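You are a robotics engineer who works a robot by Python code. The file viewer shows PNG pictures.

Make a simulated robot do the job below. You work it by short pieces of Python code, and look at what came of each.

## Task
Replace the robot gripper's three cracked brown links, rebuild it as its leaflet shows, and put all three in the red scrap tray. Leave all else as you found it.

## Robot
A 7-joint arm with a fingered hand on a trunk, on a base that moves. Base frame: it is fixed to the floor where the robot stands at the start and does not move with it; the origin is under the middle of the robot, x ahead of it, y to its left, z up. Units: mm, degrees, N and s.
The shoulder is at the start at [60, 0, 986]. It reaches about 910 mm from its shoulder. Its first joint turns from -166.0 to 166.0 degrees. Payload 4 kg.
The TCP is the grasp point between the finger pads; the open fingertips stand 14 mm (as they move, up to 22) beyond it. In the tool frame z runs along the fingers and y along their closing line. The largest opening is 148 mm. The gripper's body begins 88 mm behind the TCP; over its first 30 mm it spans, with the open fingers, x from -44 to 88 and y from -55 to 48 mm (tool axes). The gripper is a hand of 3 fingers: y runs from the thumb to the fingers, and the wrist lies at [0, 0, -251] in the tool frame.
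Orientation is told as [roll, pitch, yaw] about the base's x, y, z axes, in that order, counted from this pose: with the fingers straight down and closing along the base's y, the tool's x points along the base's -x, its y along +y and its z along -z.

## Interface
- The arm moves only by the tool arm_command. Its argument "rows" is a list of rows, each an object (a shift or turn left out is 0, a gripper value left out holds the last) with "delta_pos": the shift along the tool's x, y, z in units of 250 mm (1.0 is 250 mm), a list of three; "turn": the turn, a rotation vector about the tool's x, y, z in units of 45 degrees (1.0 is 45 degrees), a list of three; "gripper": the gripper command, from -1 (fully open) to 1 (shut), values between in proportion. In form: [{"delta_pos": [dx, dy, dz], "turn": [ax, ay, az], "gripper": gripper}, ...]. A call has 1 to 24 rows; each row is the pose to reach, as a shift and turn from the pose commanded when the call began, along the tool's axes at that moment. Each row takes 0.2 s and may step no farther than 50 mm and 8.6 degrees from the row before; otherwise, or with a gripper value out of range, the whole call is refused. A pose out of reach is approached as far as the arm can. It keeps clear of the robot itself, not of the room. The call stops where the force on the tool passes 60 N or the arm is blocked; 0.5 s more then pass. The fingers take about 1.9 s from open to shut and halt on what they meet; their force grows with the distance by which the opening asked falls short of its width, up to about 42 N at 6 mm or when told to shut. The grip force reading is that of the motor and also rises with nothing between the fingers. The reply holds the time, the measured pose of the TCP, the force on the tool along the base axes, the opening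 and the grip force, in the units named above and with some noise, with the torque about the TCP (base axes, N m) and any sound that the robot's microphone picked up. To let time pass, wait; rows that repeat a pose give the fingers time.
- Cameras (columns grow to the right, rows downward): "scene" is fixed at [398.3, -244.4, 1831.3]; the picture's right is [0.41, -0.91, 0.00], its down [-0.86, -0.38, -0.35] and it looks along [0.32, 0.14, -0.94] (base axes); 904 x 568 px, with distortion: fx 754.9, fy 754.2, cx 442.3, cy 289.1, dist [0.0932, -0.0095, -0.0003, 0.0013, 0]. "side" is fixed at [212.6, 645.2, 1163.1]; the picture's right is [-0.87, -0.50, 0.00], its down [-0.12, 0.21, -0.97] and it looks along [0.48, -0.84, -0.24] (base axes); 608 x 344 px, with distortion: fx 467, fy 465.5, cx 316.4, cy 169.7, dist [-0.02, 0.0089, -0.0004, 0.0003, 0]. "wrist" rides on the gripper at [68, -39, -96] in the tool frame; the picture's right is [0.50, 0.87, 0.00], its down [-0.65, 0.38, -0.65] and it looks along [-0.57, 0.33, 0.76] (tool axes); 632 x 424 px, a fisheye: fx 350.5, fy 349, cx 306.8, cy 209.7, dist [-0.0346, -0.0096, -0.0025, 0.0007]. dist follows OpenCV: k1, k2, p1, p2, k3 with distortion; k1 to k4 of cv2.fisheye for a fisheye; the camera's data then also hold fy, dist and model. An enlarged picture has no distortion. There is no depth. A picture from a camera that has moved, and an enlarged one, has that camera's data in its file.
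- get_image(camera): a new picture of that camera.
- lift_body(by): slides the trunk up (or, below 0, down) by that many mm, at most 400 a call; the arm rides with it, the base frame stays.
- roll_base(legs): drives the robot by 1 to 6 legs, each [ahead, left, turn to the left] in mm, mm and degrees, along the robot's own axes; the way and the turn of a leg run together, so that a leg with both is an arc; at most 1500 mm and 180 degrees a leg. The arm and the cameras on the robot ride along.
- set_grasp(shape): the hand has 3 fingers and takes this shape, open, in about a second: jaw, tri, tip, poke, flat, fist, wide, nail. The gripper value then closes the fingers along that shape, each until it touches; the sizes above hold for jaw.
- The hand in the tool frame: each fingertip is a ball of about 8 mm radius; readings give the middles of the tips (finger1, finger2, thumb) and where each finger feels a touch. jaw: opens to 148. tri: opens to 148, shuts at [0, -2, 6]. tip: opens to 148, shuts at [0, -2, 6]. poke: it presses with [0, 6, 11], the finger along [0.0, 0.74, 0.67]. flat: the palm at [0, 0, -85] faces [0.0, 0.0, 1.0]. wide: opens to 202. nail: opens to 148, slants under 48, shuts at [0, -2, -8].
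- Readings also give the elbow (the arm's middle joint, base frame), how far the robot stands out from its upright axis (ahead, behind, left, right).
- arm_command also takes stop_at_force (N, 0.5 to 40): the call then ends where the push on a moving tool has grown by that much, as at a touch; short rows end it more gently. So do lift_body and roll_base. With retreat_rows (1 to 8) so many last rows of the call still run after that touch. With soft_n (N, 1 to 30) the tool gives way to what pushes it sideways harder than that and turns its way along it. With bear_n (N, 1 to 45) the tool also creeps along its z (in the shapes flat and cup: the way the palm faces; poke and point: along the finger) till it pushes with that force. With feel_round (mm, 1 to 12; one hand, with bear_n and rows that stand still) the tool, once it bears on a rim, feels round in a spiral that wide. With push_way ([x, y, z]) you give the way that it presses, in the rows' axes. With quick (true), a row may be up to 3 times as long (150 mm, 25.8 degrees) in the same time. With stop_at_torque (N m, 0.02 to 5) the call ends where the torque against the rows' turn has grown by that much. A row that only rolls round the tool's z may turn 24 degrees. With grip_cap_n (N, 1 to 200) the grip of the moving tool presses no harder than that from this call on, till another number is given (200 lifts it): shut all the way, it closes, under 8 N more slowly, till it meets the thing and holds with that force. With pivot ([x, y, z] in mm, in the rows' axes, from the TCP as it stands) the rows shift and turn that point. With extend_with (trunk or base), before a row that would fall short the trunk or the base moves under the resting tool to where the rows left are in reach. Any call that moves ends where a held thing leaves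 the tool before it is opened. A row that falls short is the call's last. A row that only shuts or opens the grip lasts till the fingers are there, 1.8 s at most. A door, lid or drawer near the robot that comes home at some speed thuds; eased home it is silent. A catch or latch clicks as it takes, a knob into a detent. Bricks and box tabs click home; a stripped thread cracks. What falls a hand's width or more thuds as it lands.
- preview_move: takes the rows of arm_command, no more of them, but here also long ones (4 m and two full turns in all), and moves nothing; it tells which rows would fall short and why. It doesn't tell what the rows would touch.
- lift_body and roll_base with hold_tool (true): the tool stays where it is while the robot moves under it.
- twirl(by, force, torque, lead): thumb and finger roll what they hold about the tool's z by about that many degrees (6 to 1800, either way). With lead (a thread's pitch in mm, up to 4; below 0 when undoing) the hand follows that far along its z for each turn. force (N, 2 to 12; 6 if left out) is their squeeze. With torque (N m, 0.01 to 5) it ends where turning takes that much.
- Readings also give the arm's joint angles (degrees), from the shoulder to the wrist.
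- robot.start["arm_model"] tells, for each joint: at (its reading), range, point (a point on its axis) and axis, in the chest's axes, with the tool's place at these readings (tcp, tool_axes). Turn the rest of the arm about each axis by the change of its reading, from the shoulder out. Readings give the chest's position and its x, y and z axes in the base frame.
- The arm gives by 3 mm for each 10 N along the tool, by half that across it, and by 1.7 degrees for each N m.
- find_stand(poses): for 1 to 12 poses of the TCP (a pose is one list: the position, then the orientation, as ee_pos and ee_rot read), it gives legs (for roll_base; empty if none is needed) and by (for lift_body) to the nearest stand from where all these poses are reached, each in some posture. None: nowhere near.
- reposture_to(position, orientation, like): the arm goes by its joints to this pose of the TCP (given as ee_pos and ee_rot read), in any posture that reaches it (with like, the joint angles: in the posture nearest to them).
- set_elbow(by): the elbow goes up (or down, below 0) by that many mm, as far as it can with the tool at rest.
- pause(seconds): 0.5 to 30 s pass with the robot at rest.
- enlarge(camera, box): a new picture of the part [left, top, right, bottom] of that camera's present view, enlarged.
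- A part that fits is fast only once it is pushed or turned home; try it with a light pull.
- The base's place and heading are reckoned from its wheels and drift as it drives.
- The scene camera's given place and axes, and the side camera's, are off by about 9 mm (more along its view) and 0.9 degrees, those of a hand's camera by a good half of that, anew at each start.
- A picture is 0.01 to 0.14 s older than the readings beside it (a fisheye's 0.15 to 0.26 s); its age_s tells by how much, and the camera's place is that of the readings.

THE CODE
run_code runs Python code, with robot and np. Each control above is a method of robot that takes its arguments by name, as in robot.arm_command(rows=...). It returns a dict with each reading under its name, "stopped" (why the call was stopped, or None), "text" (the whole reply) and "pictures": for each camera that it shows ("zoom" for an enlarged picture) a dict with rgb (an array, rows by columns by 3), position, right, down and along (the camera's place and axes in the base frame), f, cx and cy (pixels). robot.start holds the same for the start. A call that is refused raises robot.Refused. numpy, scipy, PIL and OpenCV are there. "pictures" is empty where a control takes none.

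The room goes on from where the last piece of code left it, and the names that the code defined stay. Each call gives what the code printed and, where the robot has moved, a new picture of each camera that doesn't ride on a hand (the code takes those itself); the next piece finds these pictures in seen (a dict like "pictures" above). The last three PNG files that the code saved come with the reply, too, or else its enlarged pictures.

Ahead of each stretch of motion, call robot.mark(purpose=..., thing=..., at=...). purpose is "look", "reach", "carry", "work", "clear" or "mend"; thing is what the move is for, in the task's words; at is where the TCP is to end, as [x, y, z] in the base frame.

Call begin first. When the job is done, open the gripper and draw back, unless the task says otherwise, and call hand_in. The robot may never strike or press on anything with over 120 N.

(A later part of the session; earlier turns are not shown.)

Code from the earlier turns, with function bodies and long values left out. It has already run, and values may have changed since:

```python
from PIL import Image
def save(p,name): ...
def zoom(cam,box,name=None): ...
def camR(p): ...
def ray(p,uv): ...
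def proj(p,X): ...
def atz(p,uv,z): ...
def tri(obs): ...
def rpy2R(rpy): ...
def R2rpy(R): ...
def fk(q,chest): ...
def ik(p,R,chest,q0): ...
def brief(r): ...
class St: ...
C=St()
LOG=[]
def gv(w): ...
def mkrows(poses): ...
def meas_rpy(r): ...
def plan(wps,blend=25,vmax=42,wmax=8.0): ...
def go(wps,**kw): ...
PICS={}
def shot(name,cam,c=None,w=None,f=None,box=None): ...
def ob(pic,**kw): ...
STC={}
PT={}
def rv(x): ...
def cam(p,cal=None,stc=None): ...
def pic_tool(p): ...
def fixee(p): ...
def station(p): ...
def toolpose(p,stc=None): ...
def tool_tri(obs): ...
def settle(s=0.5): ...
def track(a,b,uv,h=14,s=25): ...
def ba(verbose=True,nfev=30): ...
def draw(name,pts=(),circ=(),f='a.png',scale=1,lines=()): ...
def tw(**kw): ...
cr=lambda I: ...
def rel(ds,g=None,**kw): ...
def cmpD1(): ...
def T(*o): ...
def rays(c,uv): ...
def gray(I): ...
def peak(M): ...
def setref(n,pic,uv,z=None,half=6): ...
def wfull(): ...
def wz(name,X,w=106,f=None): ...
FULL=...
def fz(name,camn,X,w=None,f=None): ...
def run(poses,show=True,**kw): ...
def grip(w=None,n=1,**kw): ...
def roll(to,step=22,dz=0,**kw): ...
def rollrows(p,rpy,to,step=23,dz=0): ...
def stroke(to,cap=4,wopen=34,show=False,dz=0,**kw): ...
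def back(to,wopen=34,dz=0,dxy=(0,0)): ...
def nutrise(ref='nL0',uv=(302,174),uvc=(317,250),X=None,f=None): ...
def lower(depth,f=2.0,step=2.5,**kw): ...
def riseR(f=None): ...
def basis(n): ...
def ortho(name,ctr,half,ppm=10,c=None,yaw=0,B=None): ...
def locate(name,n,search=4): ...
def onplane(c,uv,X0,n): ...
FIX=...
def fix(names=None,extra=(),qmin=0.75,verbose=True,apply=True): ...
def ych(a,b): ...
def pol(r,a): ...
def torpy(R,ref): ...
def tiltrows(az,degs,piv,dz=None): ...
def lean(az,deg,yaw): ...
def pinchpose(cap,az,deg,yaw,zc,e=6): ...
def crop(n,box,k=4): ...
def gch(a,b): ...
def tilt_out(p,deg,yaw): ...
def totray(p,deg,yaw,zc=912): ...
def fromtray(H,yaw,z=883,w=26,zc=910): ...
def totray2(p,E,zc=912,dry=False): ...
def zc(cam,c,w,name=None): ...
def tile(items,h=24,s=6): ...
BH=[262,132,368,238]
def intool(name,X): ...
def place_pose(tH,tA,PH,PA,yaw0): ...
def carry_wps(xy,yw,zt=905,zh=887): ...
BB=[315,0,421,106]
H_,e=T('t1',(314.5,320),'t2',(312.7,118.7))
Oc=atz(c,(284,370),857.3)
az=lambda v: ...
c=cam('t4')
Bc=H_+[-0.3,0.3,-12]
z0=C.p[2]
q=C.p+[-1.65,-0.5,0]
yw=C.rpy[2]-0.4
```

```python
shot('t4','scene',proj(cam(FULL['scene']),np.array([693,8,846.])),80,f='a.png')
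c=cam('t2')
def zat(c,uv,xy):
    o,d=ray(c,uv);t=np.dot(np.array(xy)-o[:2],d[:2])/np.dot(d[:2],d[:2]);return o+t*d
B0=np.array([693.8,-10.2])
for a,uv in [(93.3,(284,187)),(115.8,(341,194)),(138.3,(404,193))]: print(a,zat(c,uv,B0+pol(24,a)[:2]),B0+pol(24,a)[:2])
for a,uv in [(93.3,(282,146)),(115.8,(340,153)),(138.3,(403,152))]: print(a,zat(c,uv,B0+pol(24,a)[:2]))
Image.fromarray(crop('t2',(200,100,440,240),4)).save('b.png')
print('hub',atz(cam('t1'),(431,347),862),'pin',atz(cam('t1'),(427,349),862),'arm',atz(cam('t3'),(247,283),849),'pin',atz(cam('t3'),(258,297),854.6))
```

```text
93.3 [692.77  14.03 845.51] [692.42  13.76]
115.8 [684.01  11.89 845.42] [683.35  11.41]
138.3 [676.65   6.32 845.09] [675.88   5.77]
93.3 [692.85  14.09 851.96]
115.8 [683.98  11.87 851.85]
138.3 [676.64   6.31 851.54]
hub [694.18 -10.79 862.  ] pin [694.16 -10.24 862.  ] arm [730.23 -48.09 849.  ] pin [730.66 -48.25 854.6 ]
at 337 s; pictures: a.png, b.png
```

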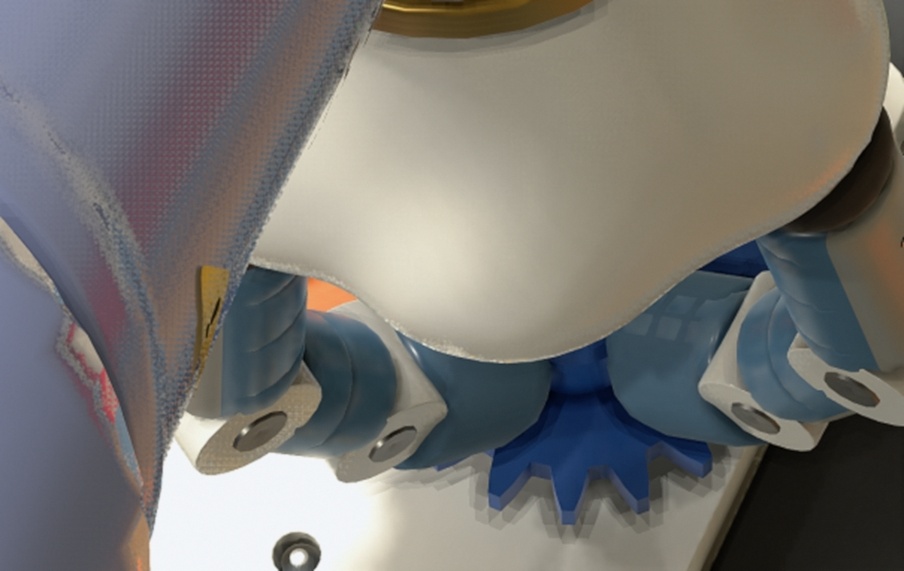

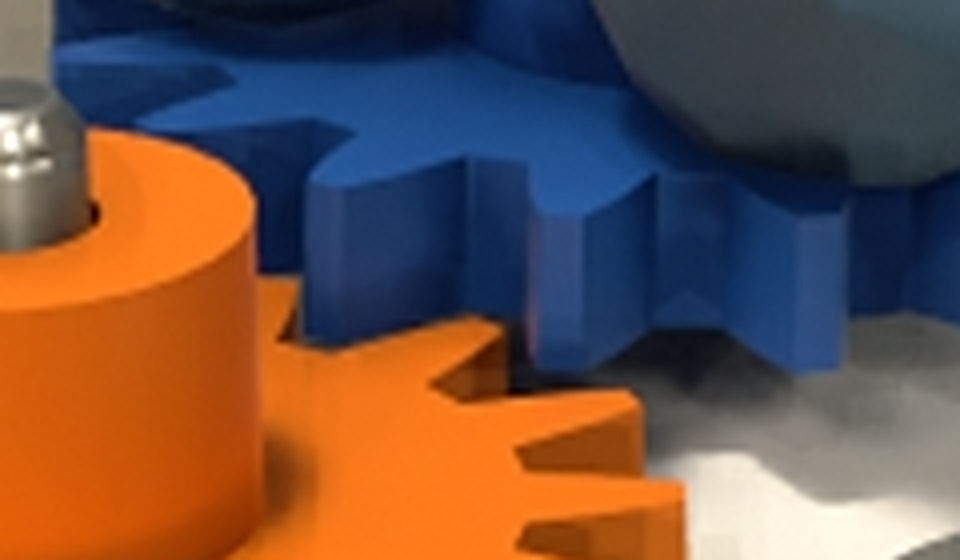

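```python
f4=lambda uv:np.array([200+(uv[0]+.5)/4-.5,100+(uv[1]+.5)/4-.5])
c=cam('t2')
print('orange',[atz(c,f4(u),845.5)[:2].round(1).tolist() for u in [(300,280),(277,342),(340,352),(470,316),(503,323),(432,386),(462,402),(632,391),(643,404)]])
for z_ in (851.2,851.8):
    print('blue',z_,[atz(c,f4(u),z_)[:2].round(1).tolist() for u in [(315,122),(355,133),(309,181),(335,188),(467,158),(527,166),(535,210),(583,214),(655,175)]])
oa=ortho('t2',[693,12,845.5],16,20);ob_=ortho('t2',[693,12,851.6],16,20);oc=ortho('S21',[693,12,845.5],16,20)
Image.fromarray(np.hstack([oa,ob_,oc])).save('a.png')
```

```text
orange [[698.0, 9.2], [695.2, 14.5], [692.6, 14.2], [690.5, 8.9], [689.0, 8.9], [687.7, 15.1], [685.8, 15.9], [681.0, 11.9], [679.9, 12.7]]
blue 851.2 [[698.3, 7.7], [696.3, 7.8], [694.9, 12.6], [693.7, 12.6], [691.2, 7.8], [688.8, 7.4], [686.0, 10.8], [684.2, 10.2], [684.2, 5.7]]
blue 851.8 [[697.3, 8.9], [695.4, 9.1], [694.0, 13.8], [692.8, 13.9], [690.3, 9.0], [687.9, 8.6], [685.1, 12.0], [683.3, 11.4], [683.3, 7.0]]
at 337 s; pictures: a.png
```

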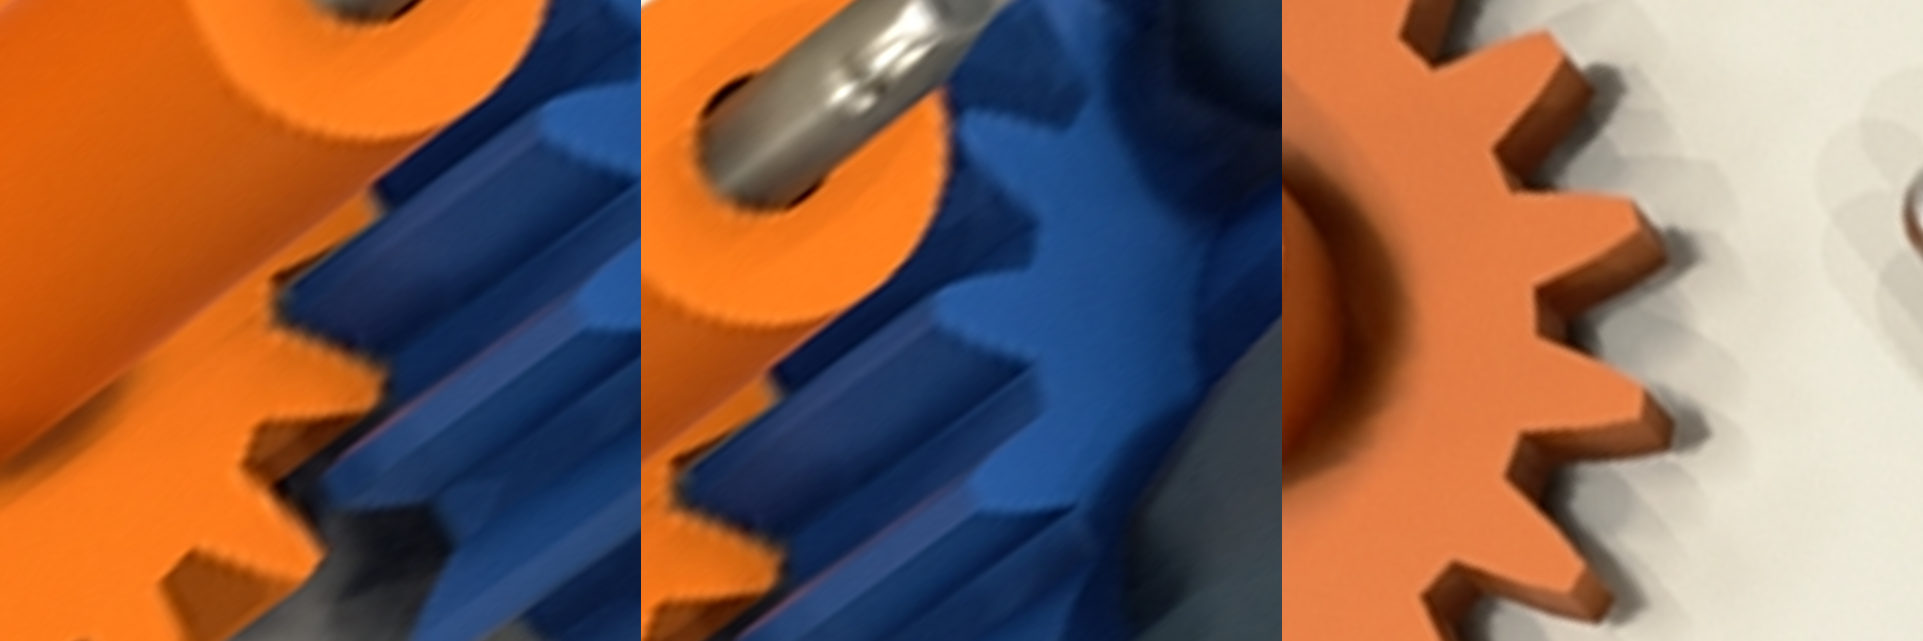

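```python
robot.mark(purpose='work',thing='mesh the blue gear link with the orange one',at=[695.4,-11.0,861.5])
q=C.p+[1.0,0.1,0];E=C.rpy+[0,0,-0.9]
r=run([(C.p+[0.3,0,1.0],C.rpy+[0,0,-0.3],None),(q+[0,0,1.0],E,None),(q+[0,0,-0.5],E,None),(q+[0,0,-2],E,None),(q+[0,0,-3.5],E,None)],stop_at_force=3.5)
shot('t2','side',proj(cam(FULL['side']),np.array([693,8,846.])),50,f='c.png');shot('t0','wrist',f='a.png')
```

```text
t 338.5 cmd [695.46 -11.04 860.92] [   0.      0.   -242.09] res [-2.16  1.74 -0.72] [0.1  0.   0.29] F [0.1, -0.8, -0.6] M [0.01, 0.01, 0.01] w 11.6 gf 2.9 stop None
    {'fingertips': [[10.4, 6.3, 4.7], [-11.4, 6.8, 5.4], [-0.3, -11.4, 6.0]], 'touch': [[7.2, 3.5, 4.3], [-7.8, 4.7, 4.7], [0.1, -9.1, 5.9]], 'joint angles': [-4.5, 17.8, 7.6, 113.4, -3.1, 49.1, 165.7]}
at 339 s; pictures: scene, side, c.png, a.png
```

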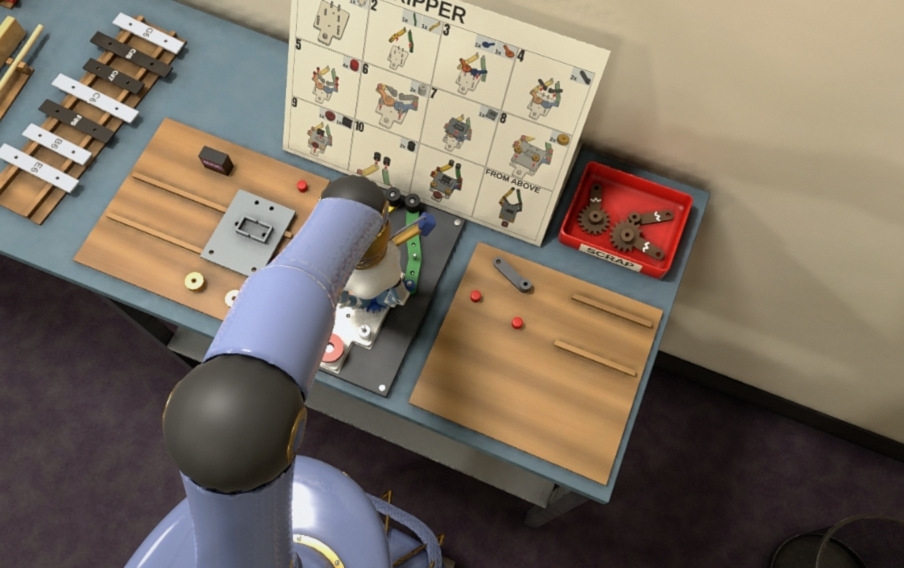

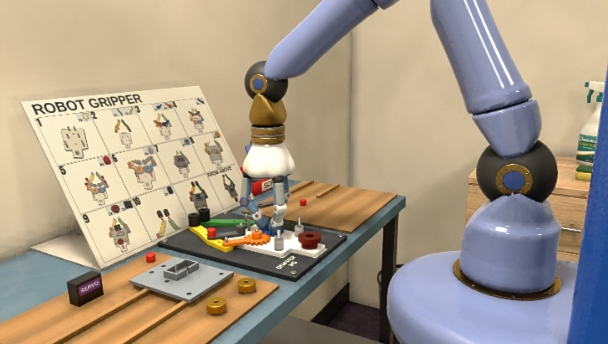

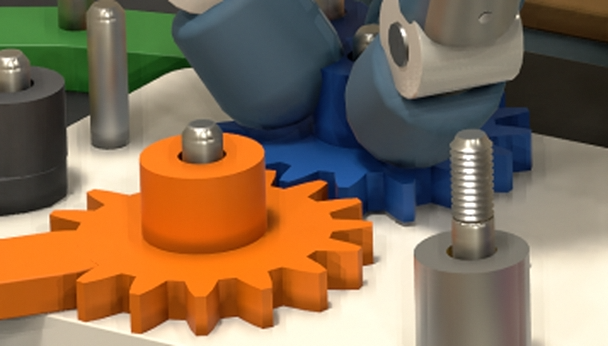

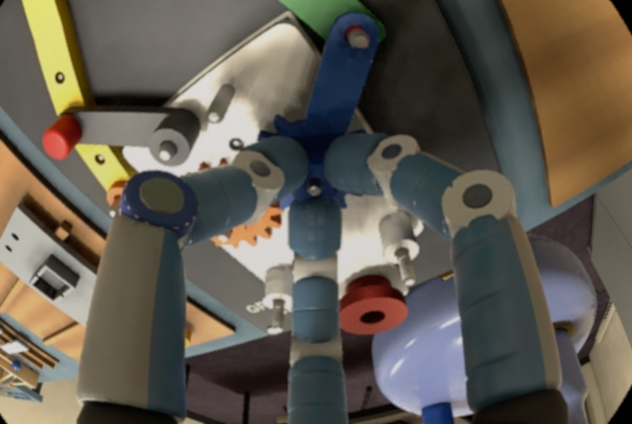

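```python
robot.mark(purpose='clear',thing='blue gear link',at=[C.p[0],C.p[1],900])
r=grip(24,n=1)
shot('t5','side',proj(cam(FULL['side']),np.array([693,8,846.])),50)
H=PT['grHub']
robot.mark(purpose='reach',thing='grey spare link',at=[H[0],H[1],848.8])
r=go([dict(p=C.p+[-0.5,0,18],v=7,b=2),dict(p=[C.p[0],C.p[1],900],yaw=-238,v=18,b=14),dict(p=[H[0],H[1],892],yaw=-122,w=24,b=12),dict(p=[H[0],H[1],870],v=8)],wmax=8.45)
settle();fix()
wz('t1',H,140,f='a.png');fz('t2','side',H,101,f='b.png');shot('S22','scene',(372,268),150,f='c.png')
```

```text
t 339.8 cmd [695.46 -11.04 860.92] [   0.      0.   -242.09] res [-2.16  1.74 -0.52] [0.1  0.   0.29] F [-0.8, 0.4, 0.4] M [-0.01, -0.01, 0.0] w 22.9 gf 0.1 stop None
    {'mean force': [-0.08, -0.06, -0.03], 'fingertips': [[16.6, 9.0, 6.2], [-17.3, 10.6, 5.7], [0.1, -20.7, 6.0]], 'joint angles': [-4.5, 17.8, 7.6, 113.4, -3.1, 49.1, 165.6]}
t 344.2 cmd [ 800.08 -196.15  870.  ] [   0.    0. -122.] res [-1.28  1.55  0.5 ] [-0.3  0.   0.2] F [-1.0, 0.0, 0.1] M [0.02, -0.02, 0.02] w 23.2 gf 0.1 stop None
    {'fingertips': [[16.4, 10.0, 6.2], [-17.3, 10.6, 5.7], [0.1, -20.7, 6.0]], 'joint angles': [27.4, 34.9, 22.4, 86.3, -14.3, 61.8, 29.9]}
pause: pos [798.8, -194.4, 870.3] [-0.1, 0.0, -121.9] res [-1.28  1.75  0.3 ] F [-0.5, 0.6, -1.0] M [-0.02, 0.01, -0.03] w 23.2 0.1 [[16.4, 10.0, 6.2], [-17.3, 10.6, 5.7], [0.1, -20.7, 6.0]]
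fix [ 798.62 -195.15  870.75] [  -0.15    0.02 -121.86] sd [0.19 0.19 0.35] cmd [ 800.08 -196.15  870.  ] [   0.    0. -122.] corr [ 0.02 -0.02  0.25 -0.01  0.01  0.03]
    [('grHole', 0.81, 0.1), ('grHub', 0.95, 0.1), ('lf1', 1.0, 0.1)]
at 345 s; pictures: scene, side, a.png, b.png, c.png
```

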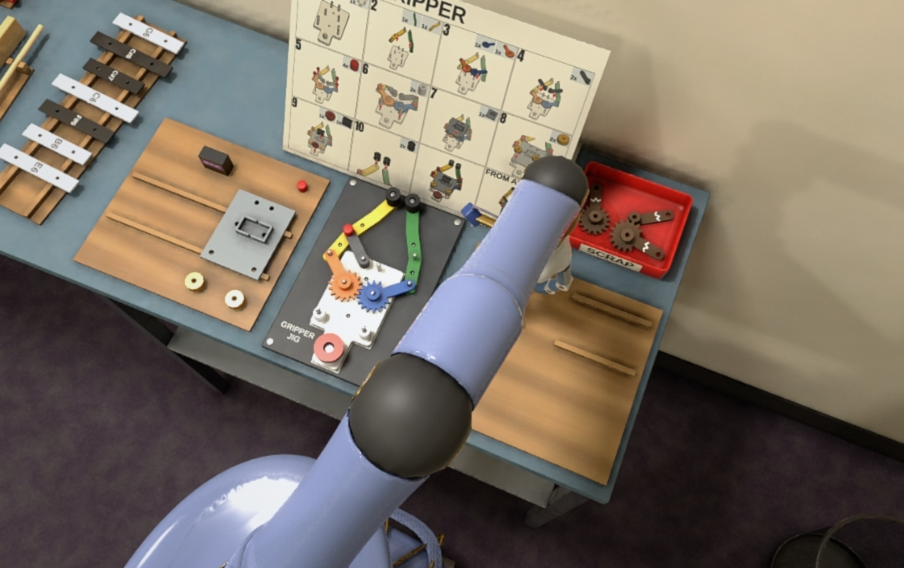

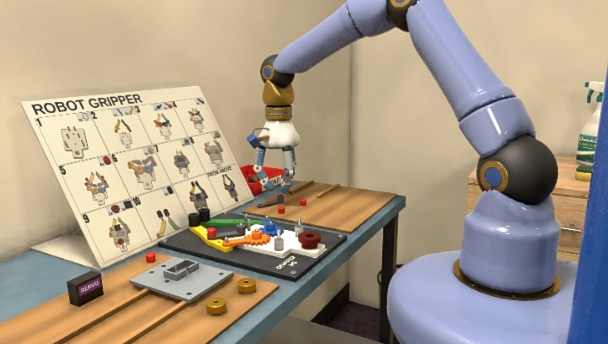

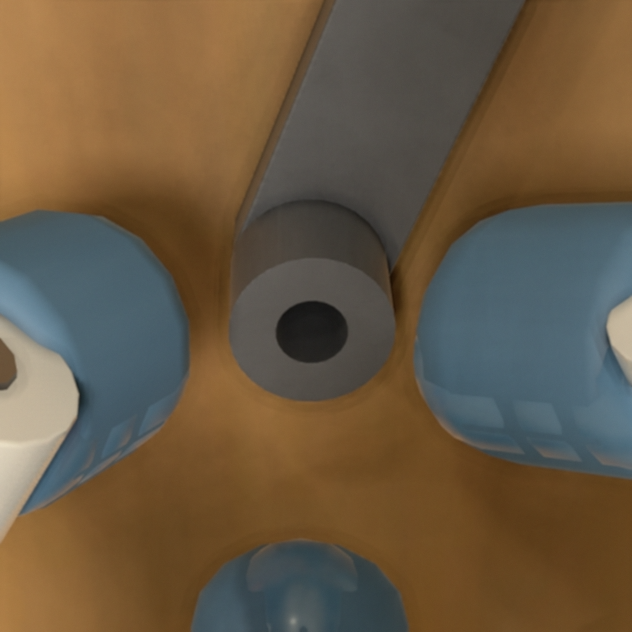

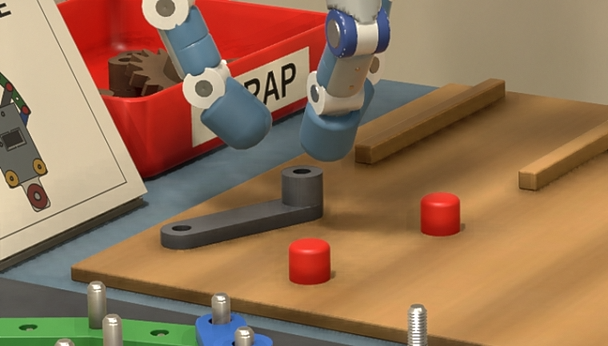

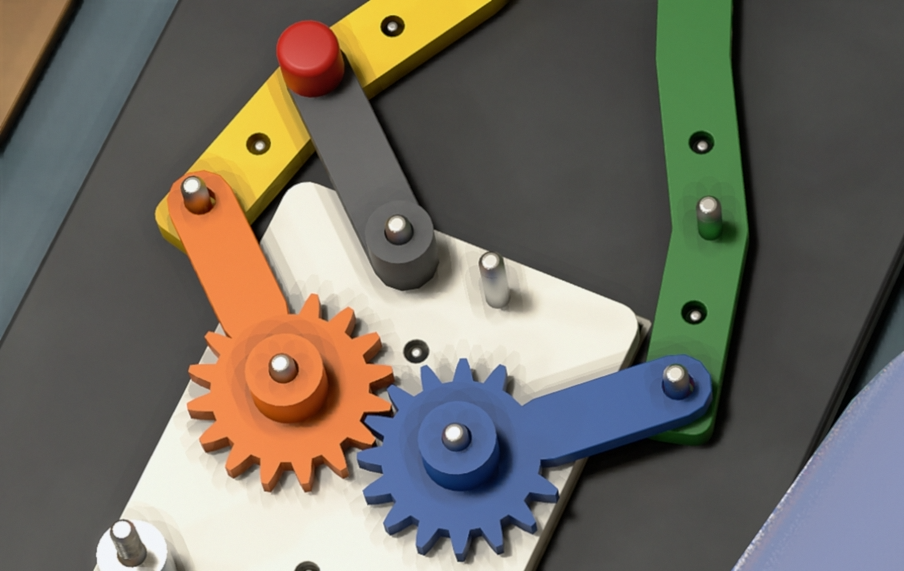

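```python
for n,uv in [('pinLR',(488,259)),('pinLL',(394,223)),('pinGL',(277,361)),('pinGR',(452,432)),('pinGf',(709,205)),('pinGr',(676,373)),('pinYr',(191.5,185))]:
    u2,q_=track('S20','S22',uv,7,8);d=atz(cam('S22'),u2,PT[n][2])-atz(cam('S20'),uv,PT[n][2]);print(n,d,q_);PT[n]=PT[n]+d
print(T('t1',(312,331.5),'t2',(302,171.5)),H)
r=go([dict(p=[H[0],H[1],862],yaw=-122,v=7,b=2),dict(p=[H[0],H[1],849.0],v=6)])
settle();fix(names=[n for n in FIX if n!='grHub']);shot('t1','wrist',box=BH,f='a.png')
```

```text
pinLR [-0.14 -0.69  0.  ] 0.95786923
pinLL [ 0.02 -0.67  0.  ] 0.9756873
pinGL [ 0.05 -0.41  0.  ] 0.924484
pinGR [-0.2  -0.53  0.  ] 0.9641845
pinGf [-0.08  0.06  0.  ] 0.97198343
pinGr [-0.07  0.13  0.  ] 0.980962
pinYr [ 0.01 -0.03  0.  ] 0.9912401
(array([ 800.15, -196.33,  844.78]), [0.01, 0.01]) [ 800.08 -196.15  845.29]
t 346.0 cmd [ 800.08 -196.15  849.  ] [   0.    0. -122.] res [-0.98  0.35 -2.4 ] [-0.1  0.   0.1] F [1.0, -0.2, 0.5] M [-0.01, 0.02, -0.01] w 23.2 gf 0.0 stop None
    {'fingertips': [[16.4, 10.0, 6.2], [-17.3, 10.6, 5.7], [0.1, -20.7, 6.0]], 'touch': [[17.7, 5.6, 14.6], None, None], 'joint angles': [27.1, 36.6, 21.7, 87.7, -14.9, 58.7, 30.4]}
pause: pos [799.0, -195.9, 846.6] [-0.1, 0.0, -121.9] res [-1.08  0.25 -2.4 ] F [0.2, 1.2, -0.3] M [-0.01, 0.0, -0.02] w 23.6 0.1 [[16.4, 10.0, 6.2], [-17.3, 10.6, 5.7], [0.1, -20.7, 6.0]]
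fix [ 799.07 -196.25  847.08] [  -0.14    0.03 -121.9 ] sd [0.32 0.34 1.15] cmd [ 800.08 -196.15  849.  ] [   0.    0. -122.] corr [-0.12  0.2  -0.07 -0.    0.    0.  ]
    [('grHole', 0.76, 0.0)]
at 347 s; pictures: scene, side, a.png
```

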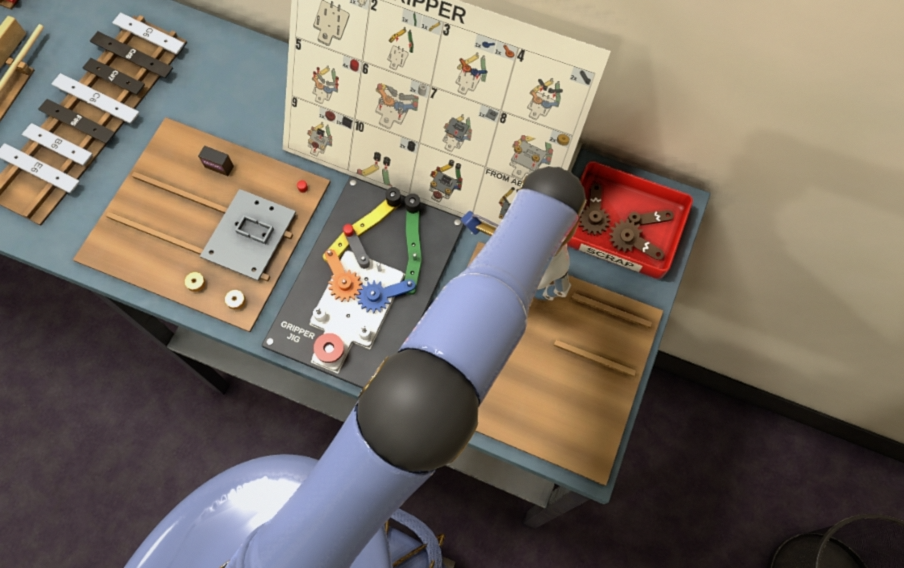

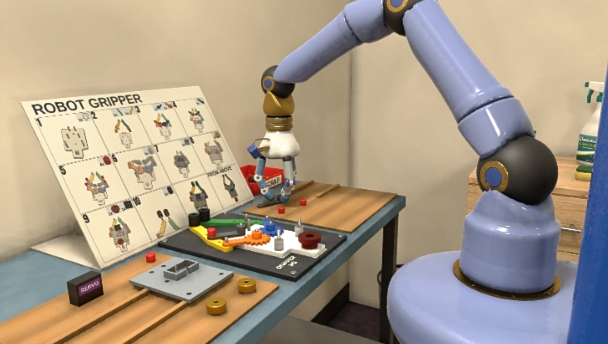

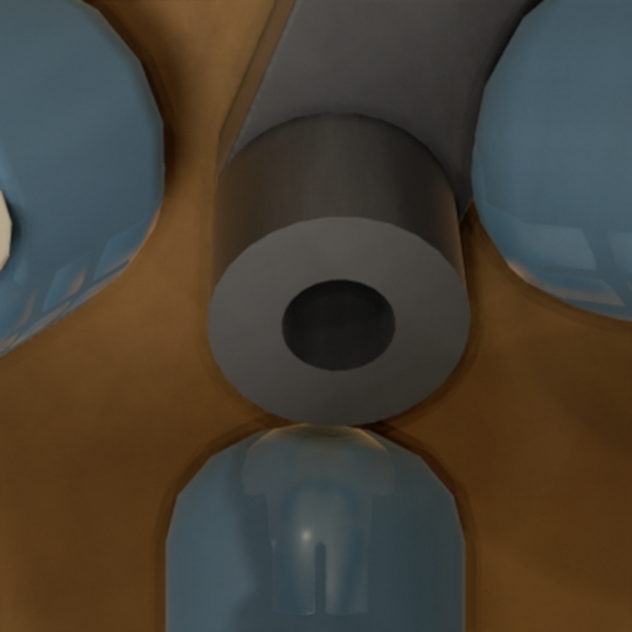

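```python
fix(names=['grHole'],extra=[('t1','grHub',(338.5,324.5))])
r=run([(np.array([800.1,-196.2,848.7]),C.rpy.copy(),1.0)]*3,grip_cap_n=3)
for n in ['grHub','grHole']: FIX.remove(n)
fz('t2','side',H,101,f='c.png')
wfull();BB=[325,0,431,106]
shot('ghH','wrist',box=BH,f='a.png');shot('ghA','wrist',box=BB,f='b.png')
```

```text
fix [ 798.85 -196.06  848.17] [  -0.14    0.03 -121.89] sd [0.17 0.31 0.6 ] cmd [ 800.08 -196.15  849.  ] [   0.    0. -122.] corr [-0.34  0.39  1.02 -0.    0.    0.  ]
    [('grHole', 0.76, 0.1), ('grHub', 1.0, 0.1)]
t 347.6 cmd [ 800.1 -196.2  848.7] [   0.    0. -122.] res [ 0.6 -0.2 -1.7] [-0.1  0.   0.1] F [-0.1, -0.8, 0.0] M [0.04, 0.01, -0.03] w 11.2 gf 3.3 stop None
    {'mean force': [0.0, 0.24, 0.54], 'fingertips': [[11.5, 7.0, 6.0], [-11.1, 7.0, 5.9], [-0.7, -12.9, 6.2]], 'touch': [[7.4, 3.3, 7.3], [-7.0, 2.4, 5.7], [-1.1, -7.4, 6.1]], 'joint angles': [27.0, 36.9, 21.6, 87.1, -14.9, 59.0, 30.3]}
at 348 s; pictures: scene, side, c.png, a.png, b.png
```

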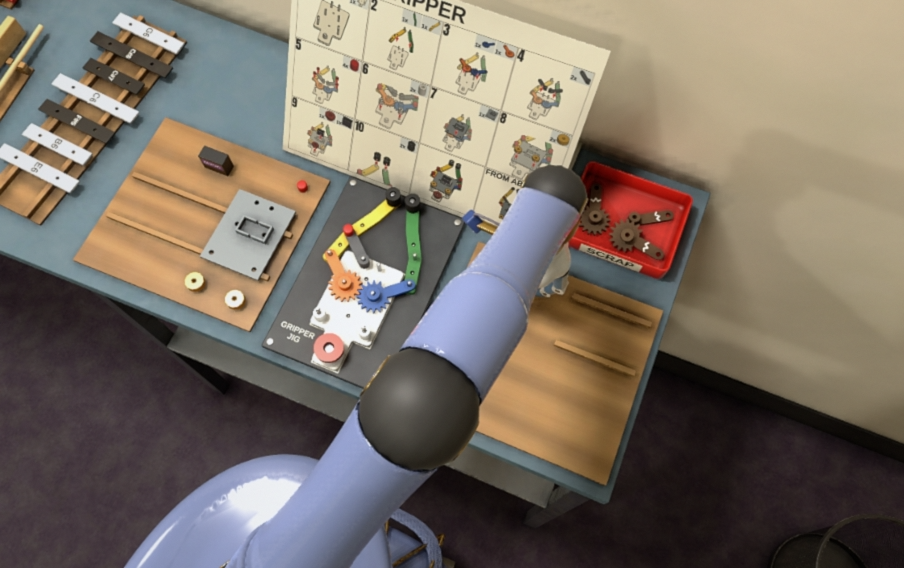

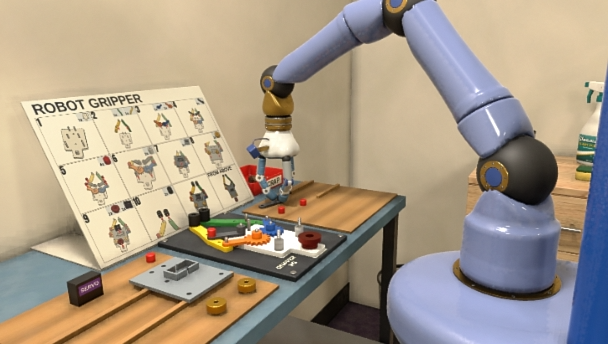

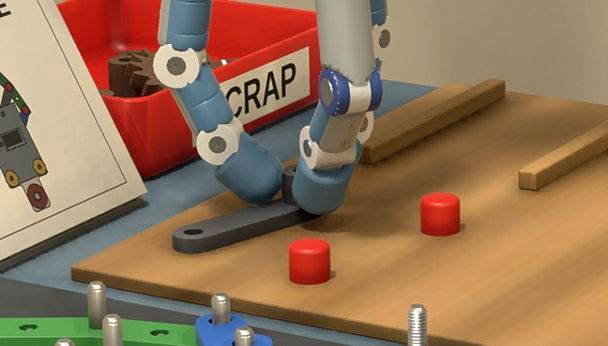

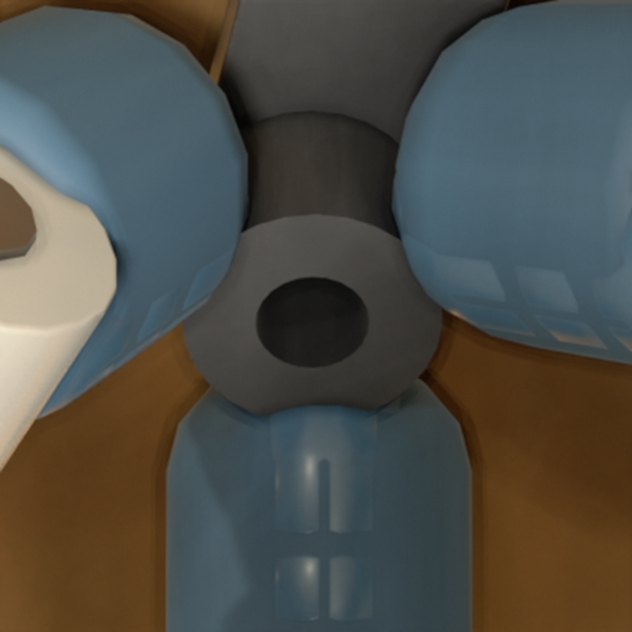

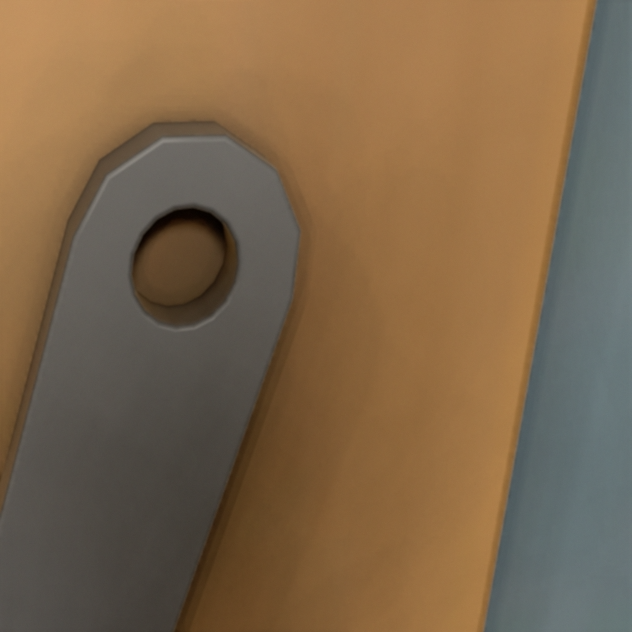

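```python
PT['grHole']=atz(cam('t2'),(192.5,232.5),833.45);PT['grHub']=np.array([800.2,-196.2,845.3])
STC[PICS['ghH']['st']]=np.array([-0.34,0.39,1.02,0,0,0])
hH=atz(cam('ghH'),(313,322),845.3);hA=atz(cam('ghA'),(184,267),833.45);print(hH,hA,PT['grHole'],np.linalg.norm((hH-hA)[:2]))
tH,tA=intool('ghH',hH),intool('ghA',hA);print(tH,tA)
xy,yw=place_pose(tH,tA,PT['pinLR'],PT['pinGf'],-240);print(xy,yw)
ps=plan(carry_wps(xy,yw,zt=902,zh=889),wmax=8.45);print(len(ps));txt=robot.preview_move(rows=mkrows(ps[:24]))['text'];print(txt[:400])
if txt.startswith('every row'):
    robot.mark(purpose='carry',thing='grey spare link onto the right front pin and green finger pin',at=[xy[0],xy[1],861.5])
    r=go(carry_wps(xy,yw,zt=902,zh=889),wmax=8.45)
    settle();fix(names=FIX+['gh1','yh1','yh2'])
    shot('t1','wrist',box=BH,f='a.png');shot('t3','wrist',box=BB,f='b.png');fz('t2','side',np.array([745,-15,862.]),101,f='c.png');fz('t4','scene',np.array([745,-15,865.]),150)
```

```text
[ 800.06 -196.86  845.3 ] [ 814.15 -145.94  833.45] [ 813.41 -144.39  833.45] 52.83933487896092
[-0.41 -0.09  3.61] [ 50.27 -15.02  15.46]
[735.3    0.58] -242.56627663272727
19
every row is in reach
fingertips at the last pose, as now bent (base frame): [[736.0, -14.0, 883.0], [725.0, 7.0, 883.0], [749.0, 7.0, 883.0]]
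t 351.9 cmd [735.3    0.58 889.  ] [   0.      0.   -242.57] res [ 1.7  -1.48 -1.1 ] [0.1  0.   0.07] F [-0.1, 0.1, -1.0] M [-0.04, 0.01, -0.01] w 11.3 gf 3.1 stop None
    {'fingertips': [[11.5, 7.0, 6.0], [-11.7, 7.2, 8.0], [-0.7, -12.9, 6.2]], 'touch': [[7.1, 3.1, 5.8], [-7.8, 2.6, 6.3], [-1.4, -8.5, 6.0]], 'joint angles': [-9.0, 21.6, 2.9, 101.6, -1.3, 56.8, 164.8]}
pause: pos [737.0, -0.8, 887.5] [0.0, 0.0, 117.6] res [ 1.7  -1.38 -1.5 ] F [0.8, 0.2, 0.6] M [-0.01, -0.01, -0.02] w 11.3 3.2 [[11.5, 7.0, 6.0], [-11.7, 7.2, 8.0], [-0.7, -12.9, 6.2]]
fix [738.02   0.14 888.47] [ -0.06   0.02 117.59] sd [0.24 0.6  0.78] cmd [735.3    0.58 889.  ] [   0.      0.   -242.57] corr [ 0.3   0.98  0.72  0.01 -0.01  0.01]
    [('rFL', 0.98, 0.1), ('yh2', 0.82, 0.1)]
at 352 s; pictures: scene, side, a.png, b.png, c.png
```

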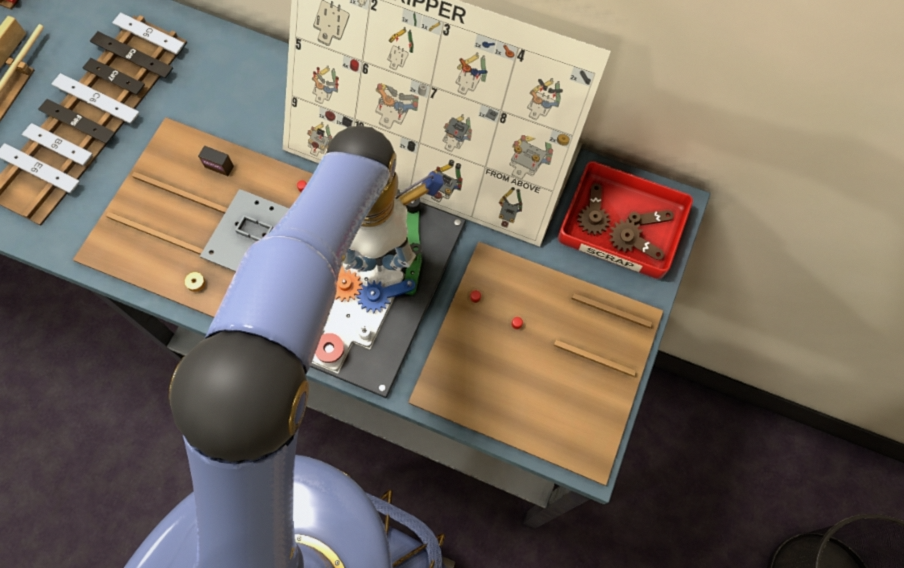

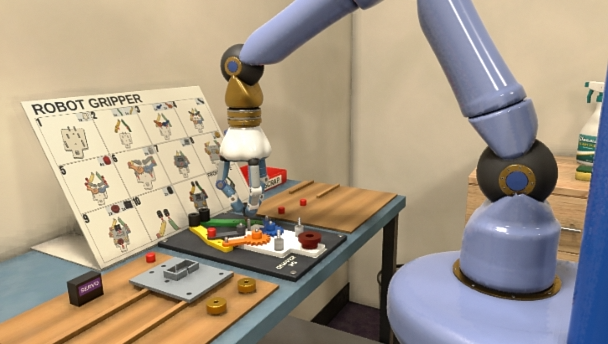

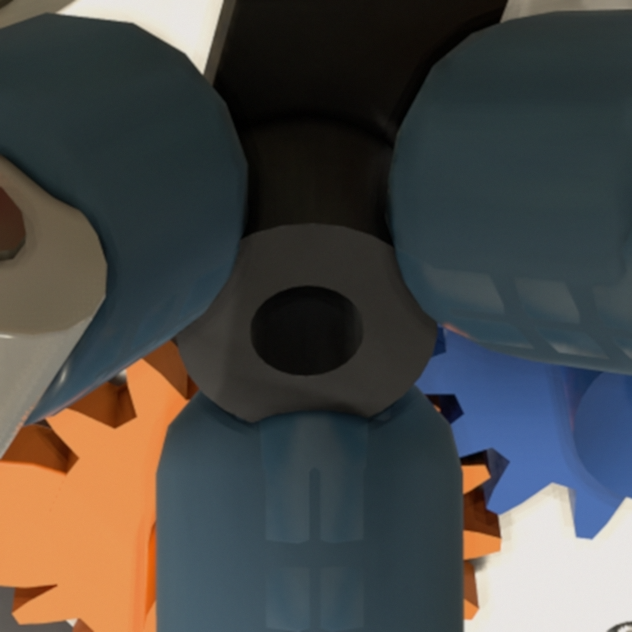

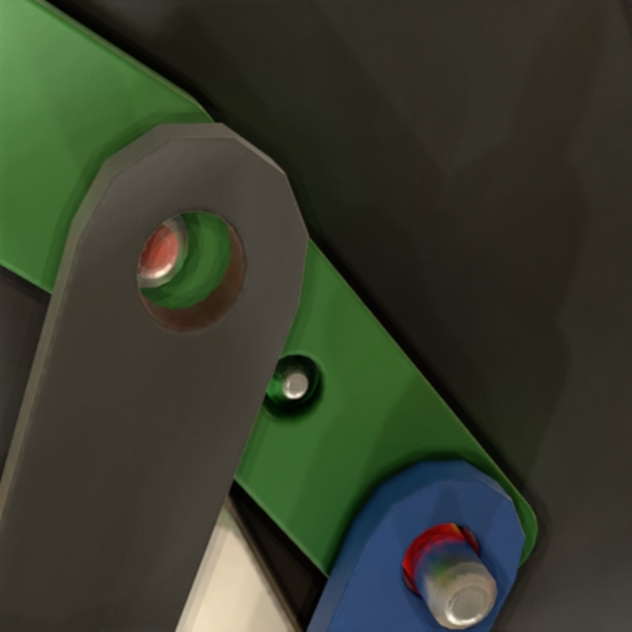

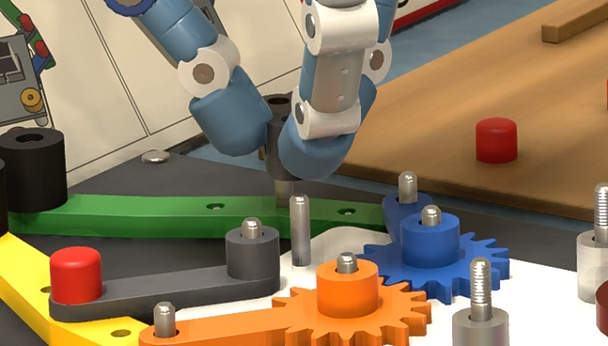

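```python
Image.fromarray(crop('t2',(220,70,360,240),5)).save('a.png');save(PICS['t4'],'b.png')
fix(names=FIX+['yh1','yh2'],extra=[('t3','pinGr',(467,603)),('t3','pinGf',(156,253))])
A_,e=T('t3',(191,270.5),'t2',(280,101.5));print('arm',A_,e)
a_,R_=toolpose(PICS['t1']);print('pred',a_+R_@tH,a_+R_@tA)
H_=atz(cam('t1'),(306.5,330),(a_+R_@tH)[2]);print('hub',H_,np.linalg.norm(H_-A_),proj(cam('t2'),H_))
print(PT['pinLR'],PT['pinGf'],proj(cam('t2'),PT['pinLR']))
```

```text
fix [738.    -0.7  889.56] [ -0.04   0.02 117.6 ] sd [0.19 0.17 0.35] cmd [738.02   0.14 888.47] [   0.      0.   -242.57] corr [0.28 0.13 1.81 0.   0.   0.02]
    [('rFL', 0.98, 0.3), ('yh2', 0.82, 0.2), ('pinGr', 1.0, 0.1), ('pinGf', 1.0, 0.1)]
arm [774.   -38.79 874.33] [0.29, 0.29]
pred [737.89  -0.3  885.95] [774.61 -38.29 874.12]
hub [737.58   0.36 885.95] 54.717841865709055 [291.29 119.44]
[735.16   1.01 862.  ] [771.82 -37.14 854.6 ] [299.18 195.23]
at 352 s; pictures: a.png, b.png
```

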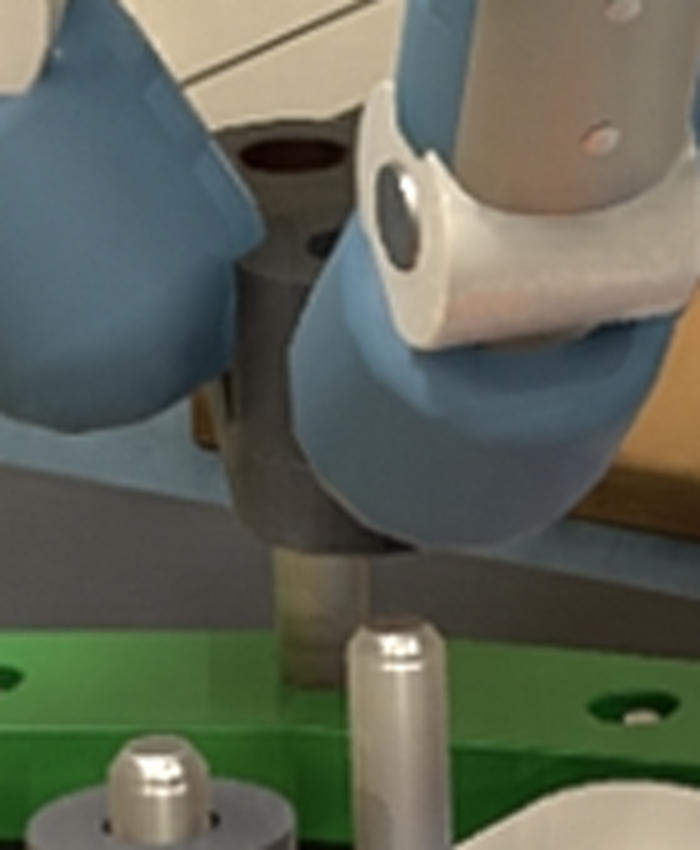

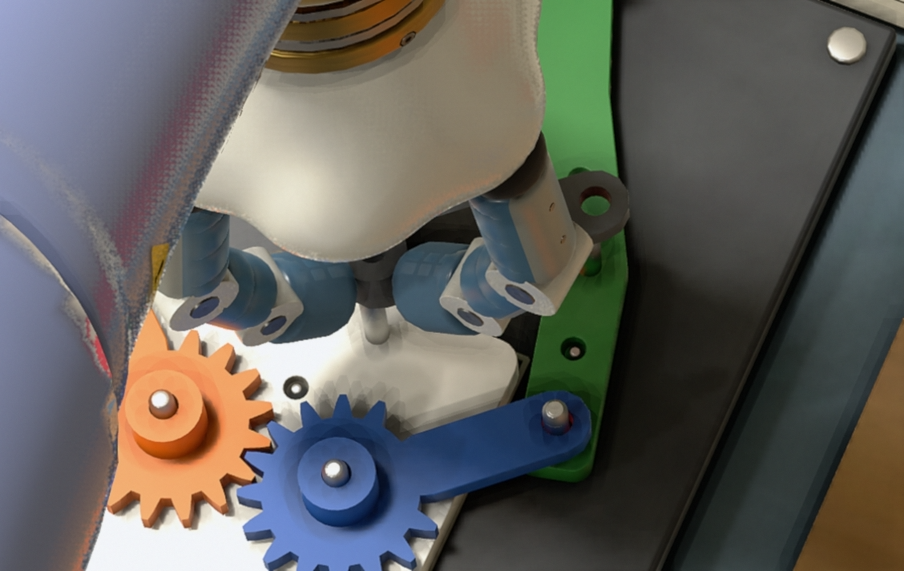

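```python
z0=C.p[2];q=C.p+[-2.45,1.1,0];yw=C.rpy[2]+0.5
r=go([dict(p=[q[0],q[1],z0-3],yaw=yw,v=3,b=0.5),dict(p=[q[0],q[1],862.2],v=3.5)],stop_at_force=3)
fz('t2','side',np.array([745,-5,855.]),101,f='b.png');shot('t0','wrist',f='a.png')
```

```text
t 354.7 cmd [735.55   0.4  862.2 ] [   0.      0.   -242.07] res [-2.25  1.   -1.6 ] [-0.2   0.    0.17] F [-0.2, 0.9, 0.0] M [0.0, -0.02, -0.02] w 12.0 gf 2.3 stop None
    {'fingertips': [[11.5, 6.0, 5.5], [-11.9, 6.2, 6.2], [-0.3, -14.8, 6.0]], 'touch': [[6.6, 3.1, 5.9], [-6.5, 2.4, 5.2], [-1.2, -8.3, 6.7]], 'joint angles': [-9.4, 23.5, 2.7, 104.3, -1.4, 52.2, 164.6]}
at 355 s; pictures: scene, side, b.png, a.png
```

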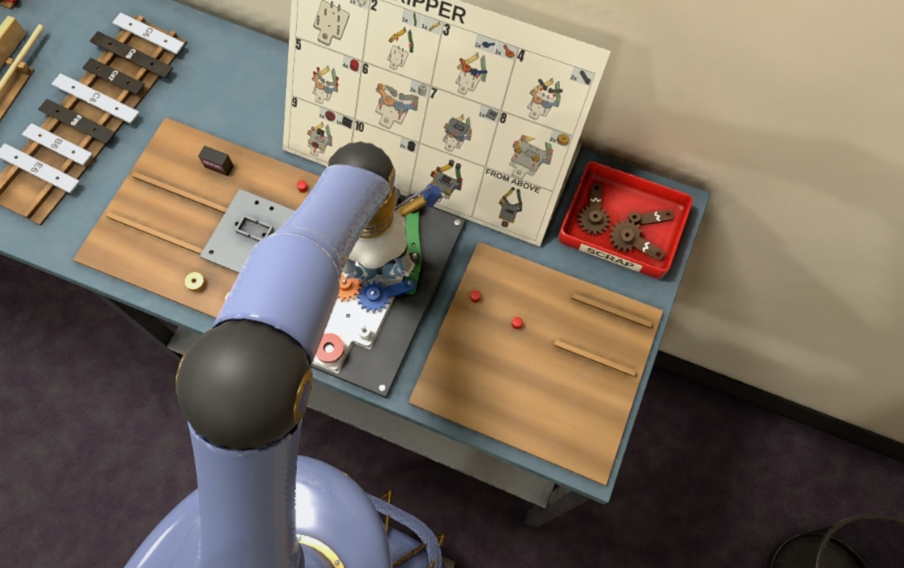

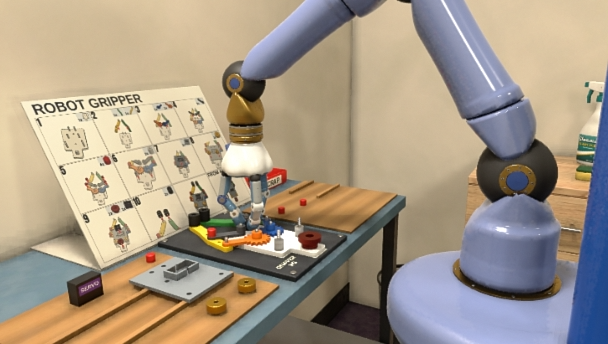

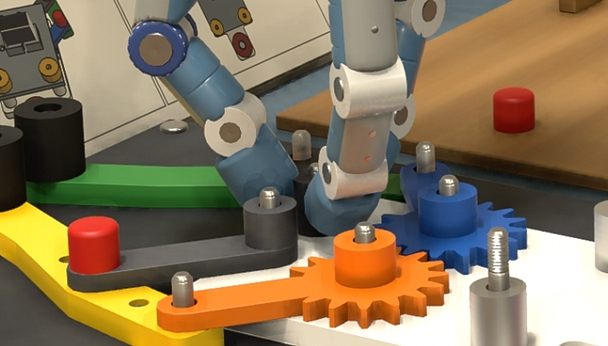

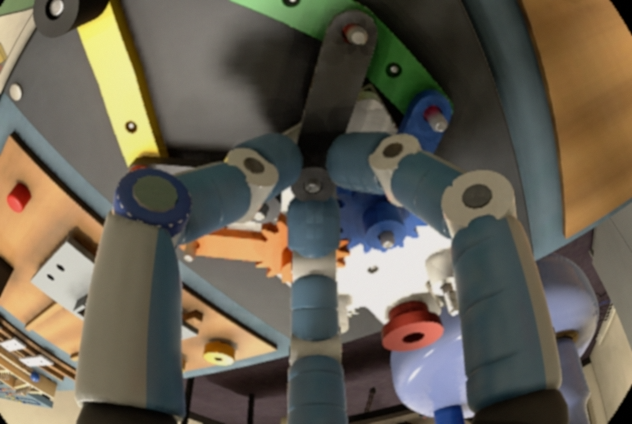

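```python
robot.mark(purpose='clear',thing='grey link',at=[C.p[0],C.p[1],892])
r=grip(23,n=1)
H=np.array([758,-140,839.7])
robot.mark(purpose='reach',thing='red cap',at=[H[0],H[1],842.7])
r=go([dict(p=C.p+[0,0,18],v=7,b=2),dict(p=[C.p[0],C.p[1],892],yaw=-241,v=16,b=10),dict(p=[H[0],H[1],888],yaw=-204,w=24,b=16),dict(p=[H[0],H[1],863],v=9)],wmax=8.45)
settle();fix(names=FIX+['gh1'])
wz('t1',H,140,f='a.png');fz('t2','side',H,70,f='b.png');shot('S23','scene',(372,268),150,f='c.png')
```

```text
t 355.9 cmd [735.55   0.4  862.2 ] [   0.      0.   -242.07] res [-2.35  1.   -1.4 ] [-0.2   0.    0.17] F [0.1, 0.7, 0.4] M [-0.01, 0.0, 0.0] w 20.8 gf 0.1 stop None
    {'mean force': [0.12, -0.03, -0.16], 'fingertips': [[16.9, 8.5, 6.2], [-17.1, 9.0, 6.5], [-0.6, -19.8, 6.4]], 'joint angles': [-9.4, 23.5, 2.7, 104.3, -1.4, 52.2, 164.6]}
t 358.5 cmd [ 758. -140.  863.] [   0.    0. -204.] res [-2.2  1.3  0.6] [ 0.  -0.2  0.1] F [-0.1, -0.3, 0.9] M [-0.02, -0.01, -0.02] w 22.0 gf 0.0 stop None
    {'fingertips': [[16.9, 8.5, 6.2], [-17.2, 9.4, 6.2], [0.2, -19.7, 6.4]], 'joint angles': [11.8, 25.9, 7.0, 100.1, -3.7, 54.3, 110.4]}
pause: pos [755.9, -138.6, 863.7] [0.0, -0.2, 156.1] res [-2.1  1.4  0.7] F [-0.9, -0.9, 0.2] M [-0.02, 0.01, 0.0] w 22.0 0.0 [[16.9, 8.5, 6.2], [-17.2, 9.4, 6.2], [0.2, -19.7, 6.4]]
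fix [ 755.81 -138.26  863.95] [ -0.02  -0.11 156.13] sd [1.2 1.2 1.2] cmd [ 758. -140.  863.] [   0.    0. -204.] corr [0. 0. 0. 0. 0. 0.]
    []
at 359 s; pictures: scene, side, a.png, b.png, c.png
```

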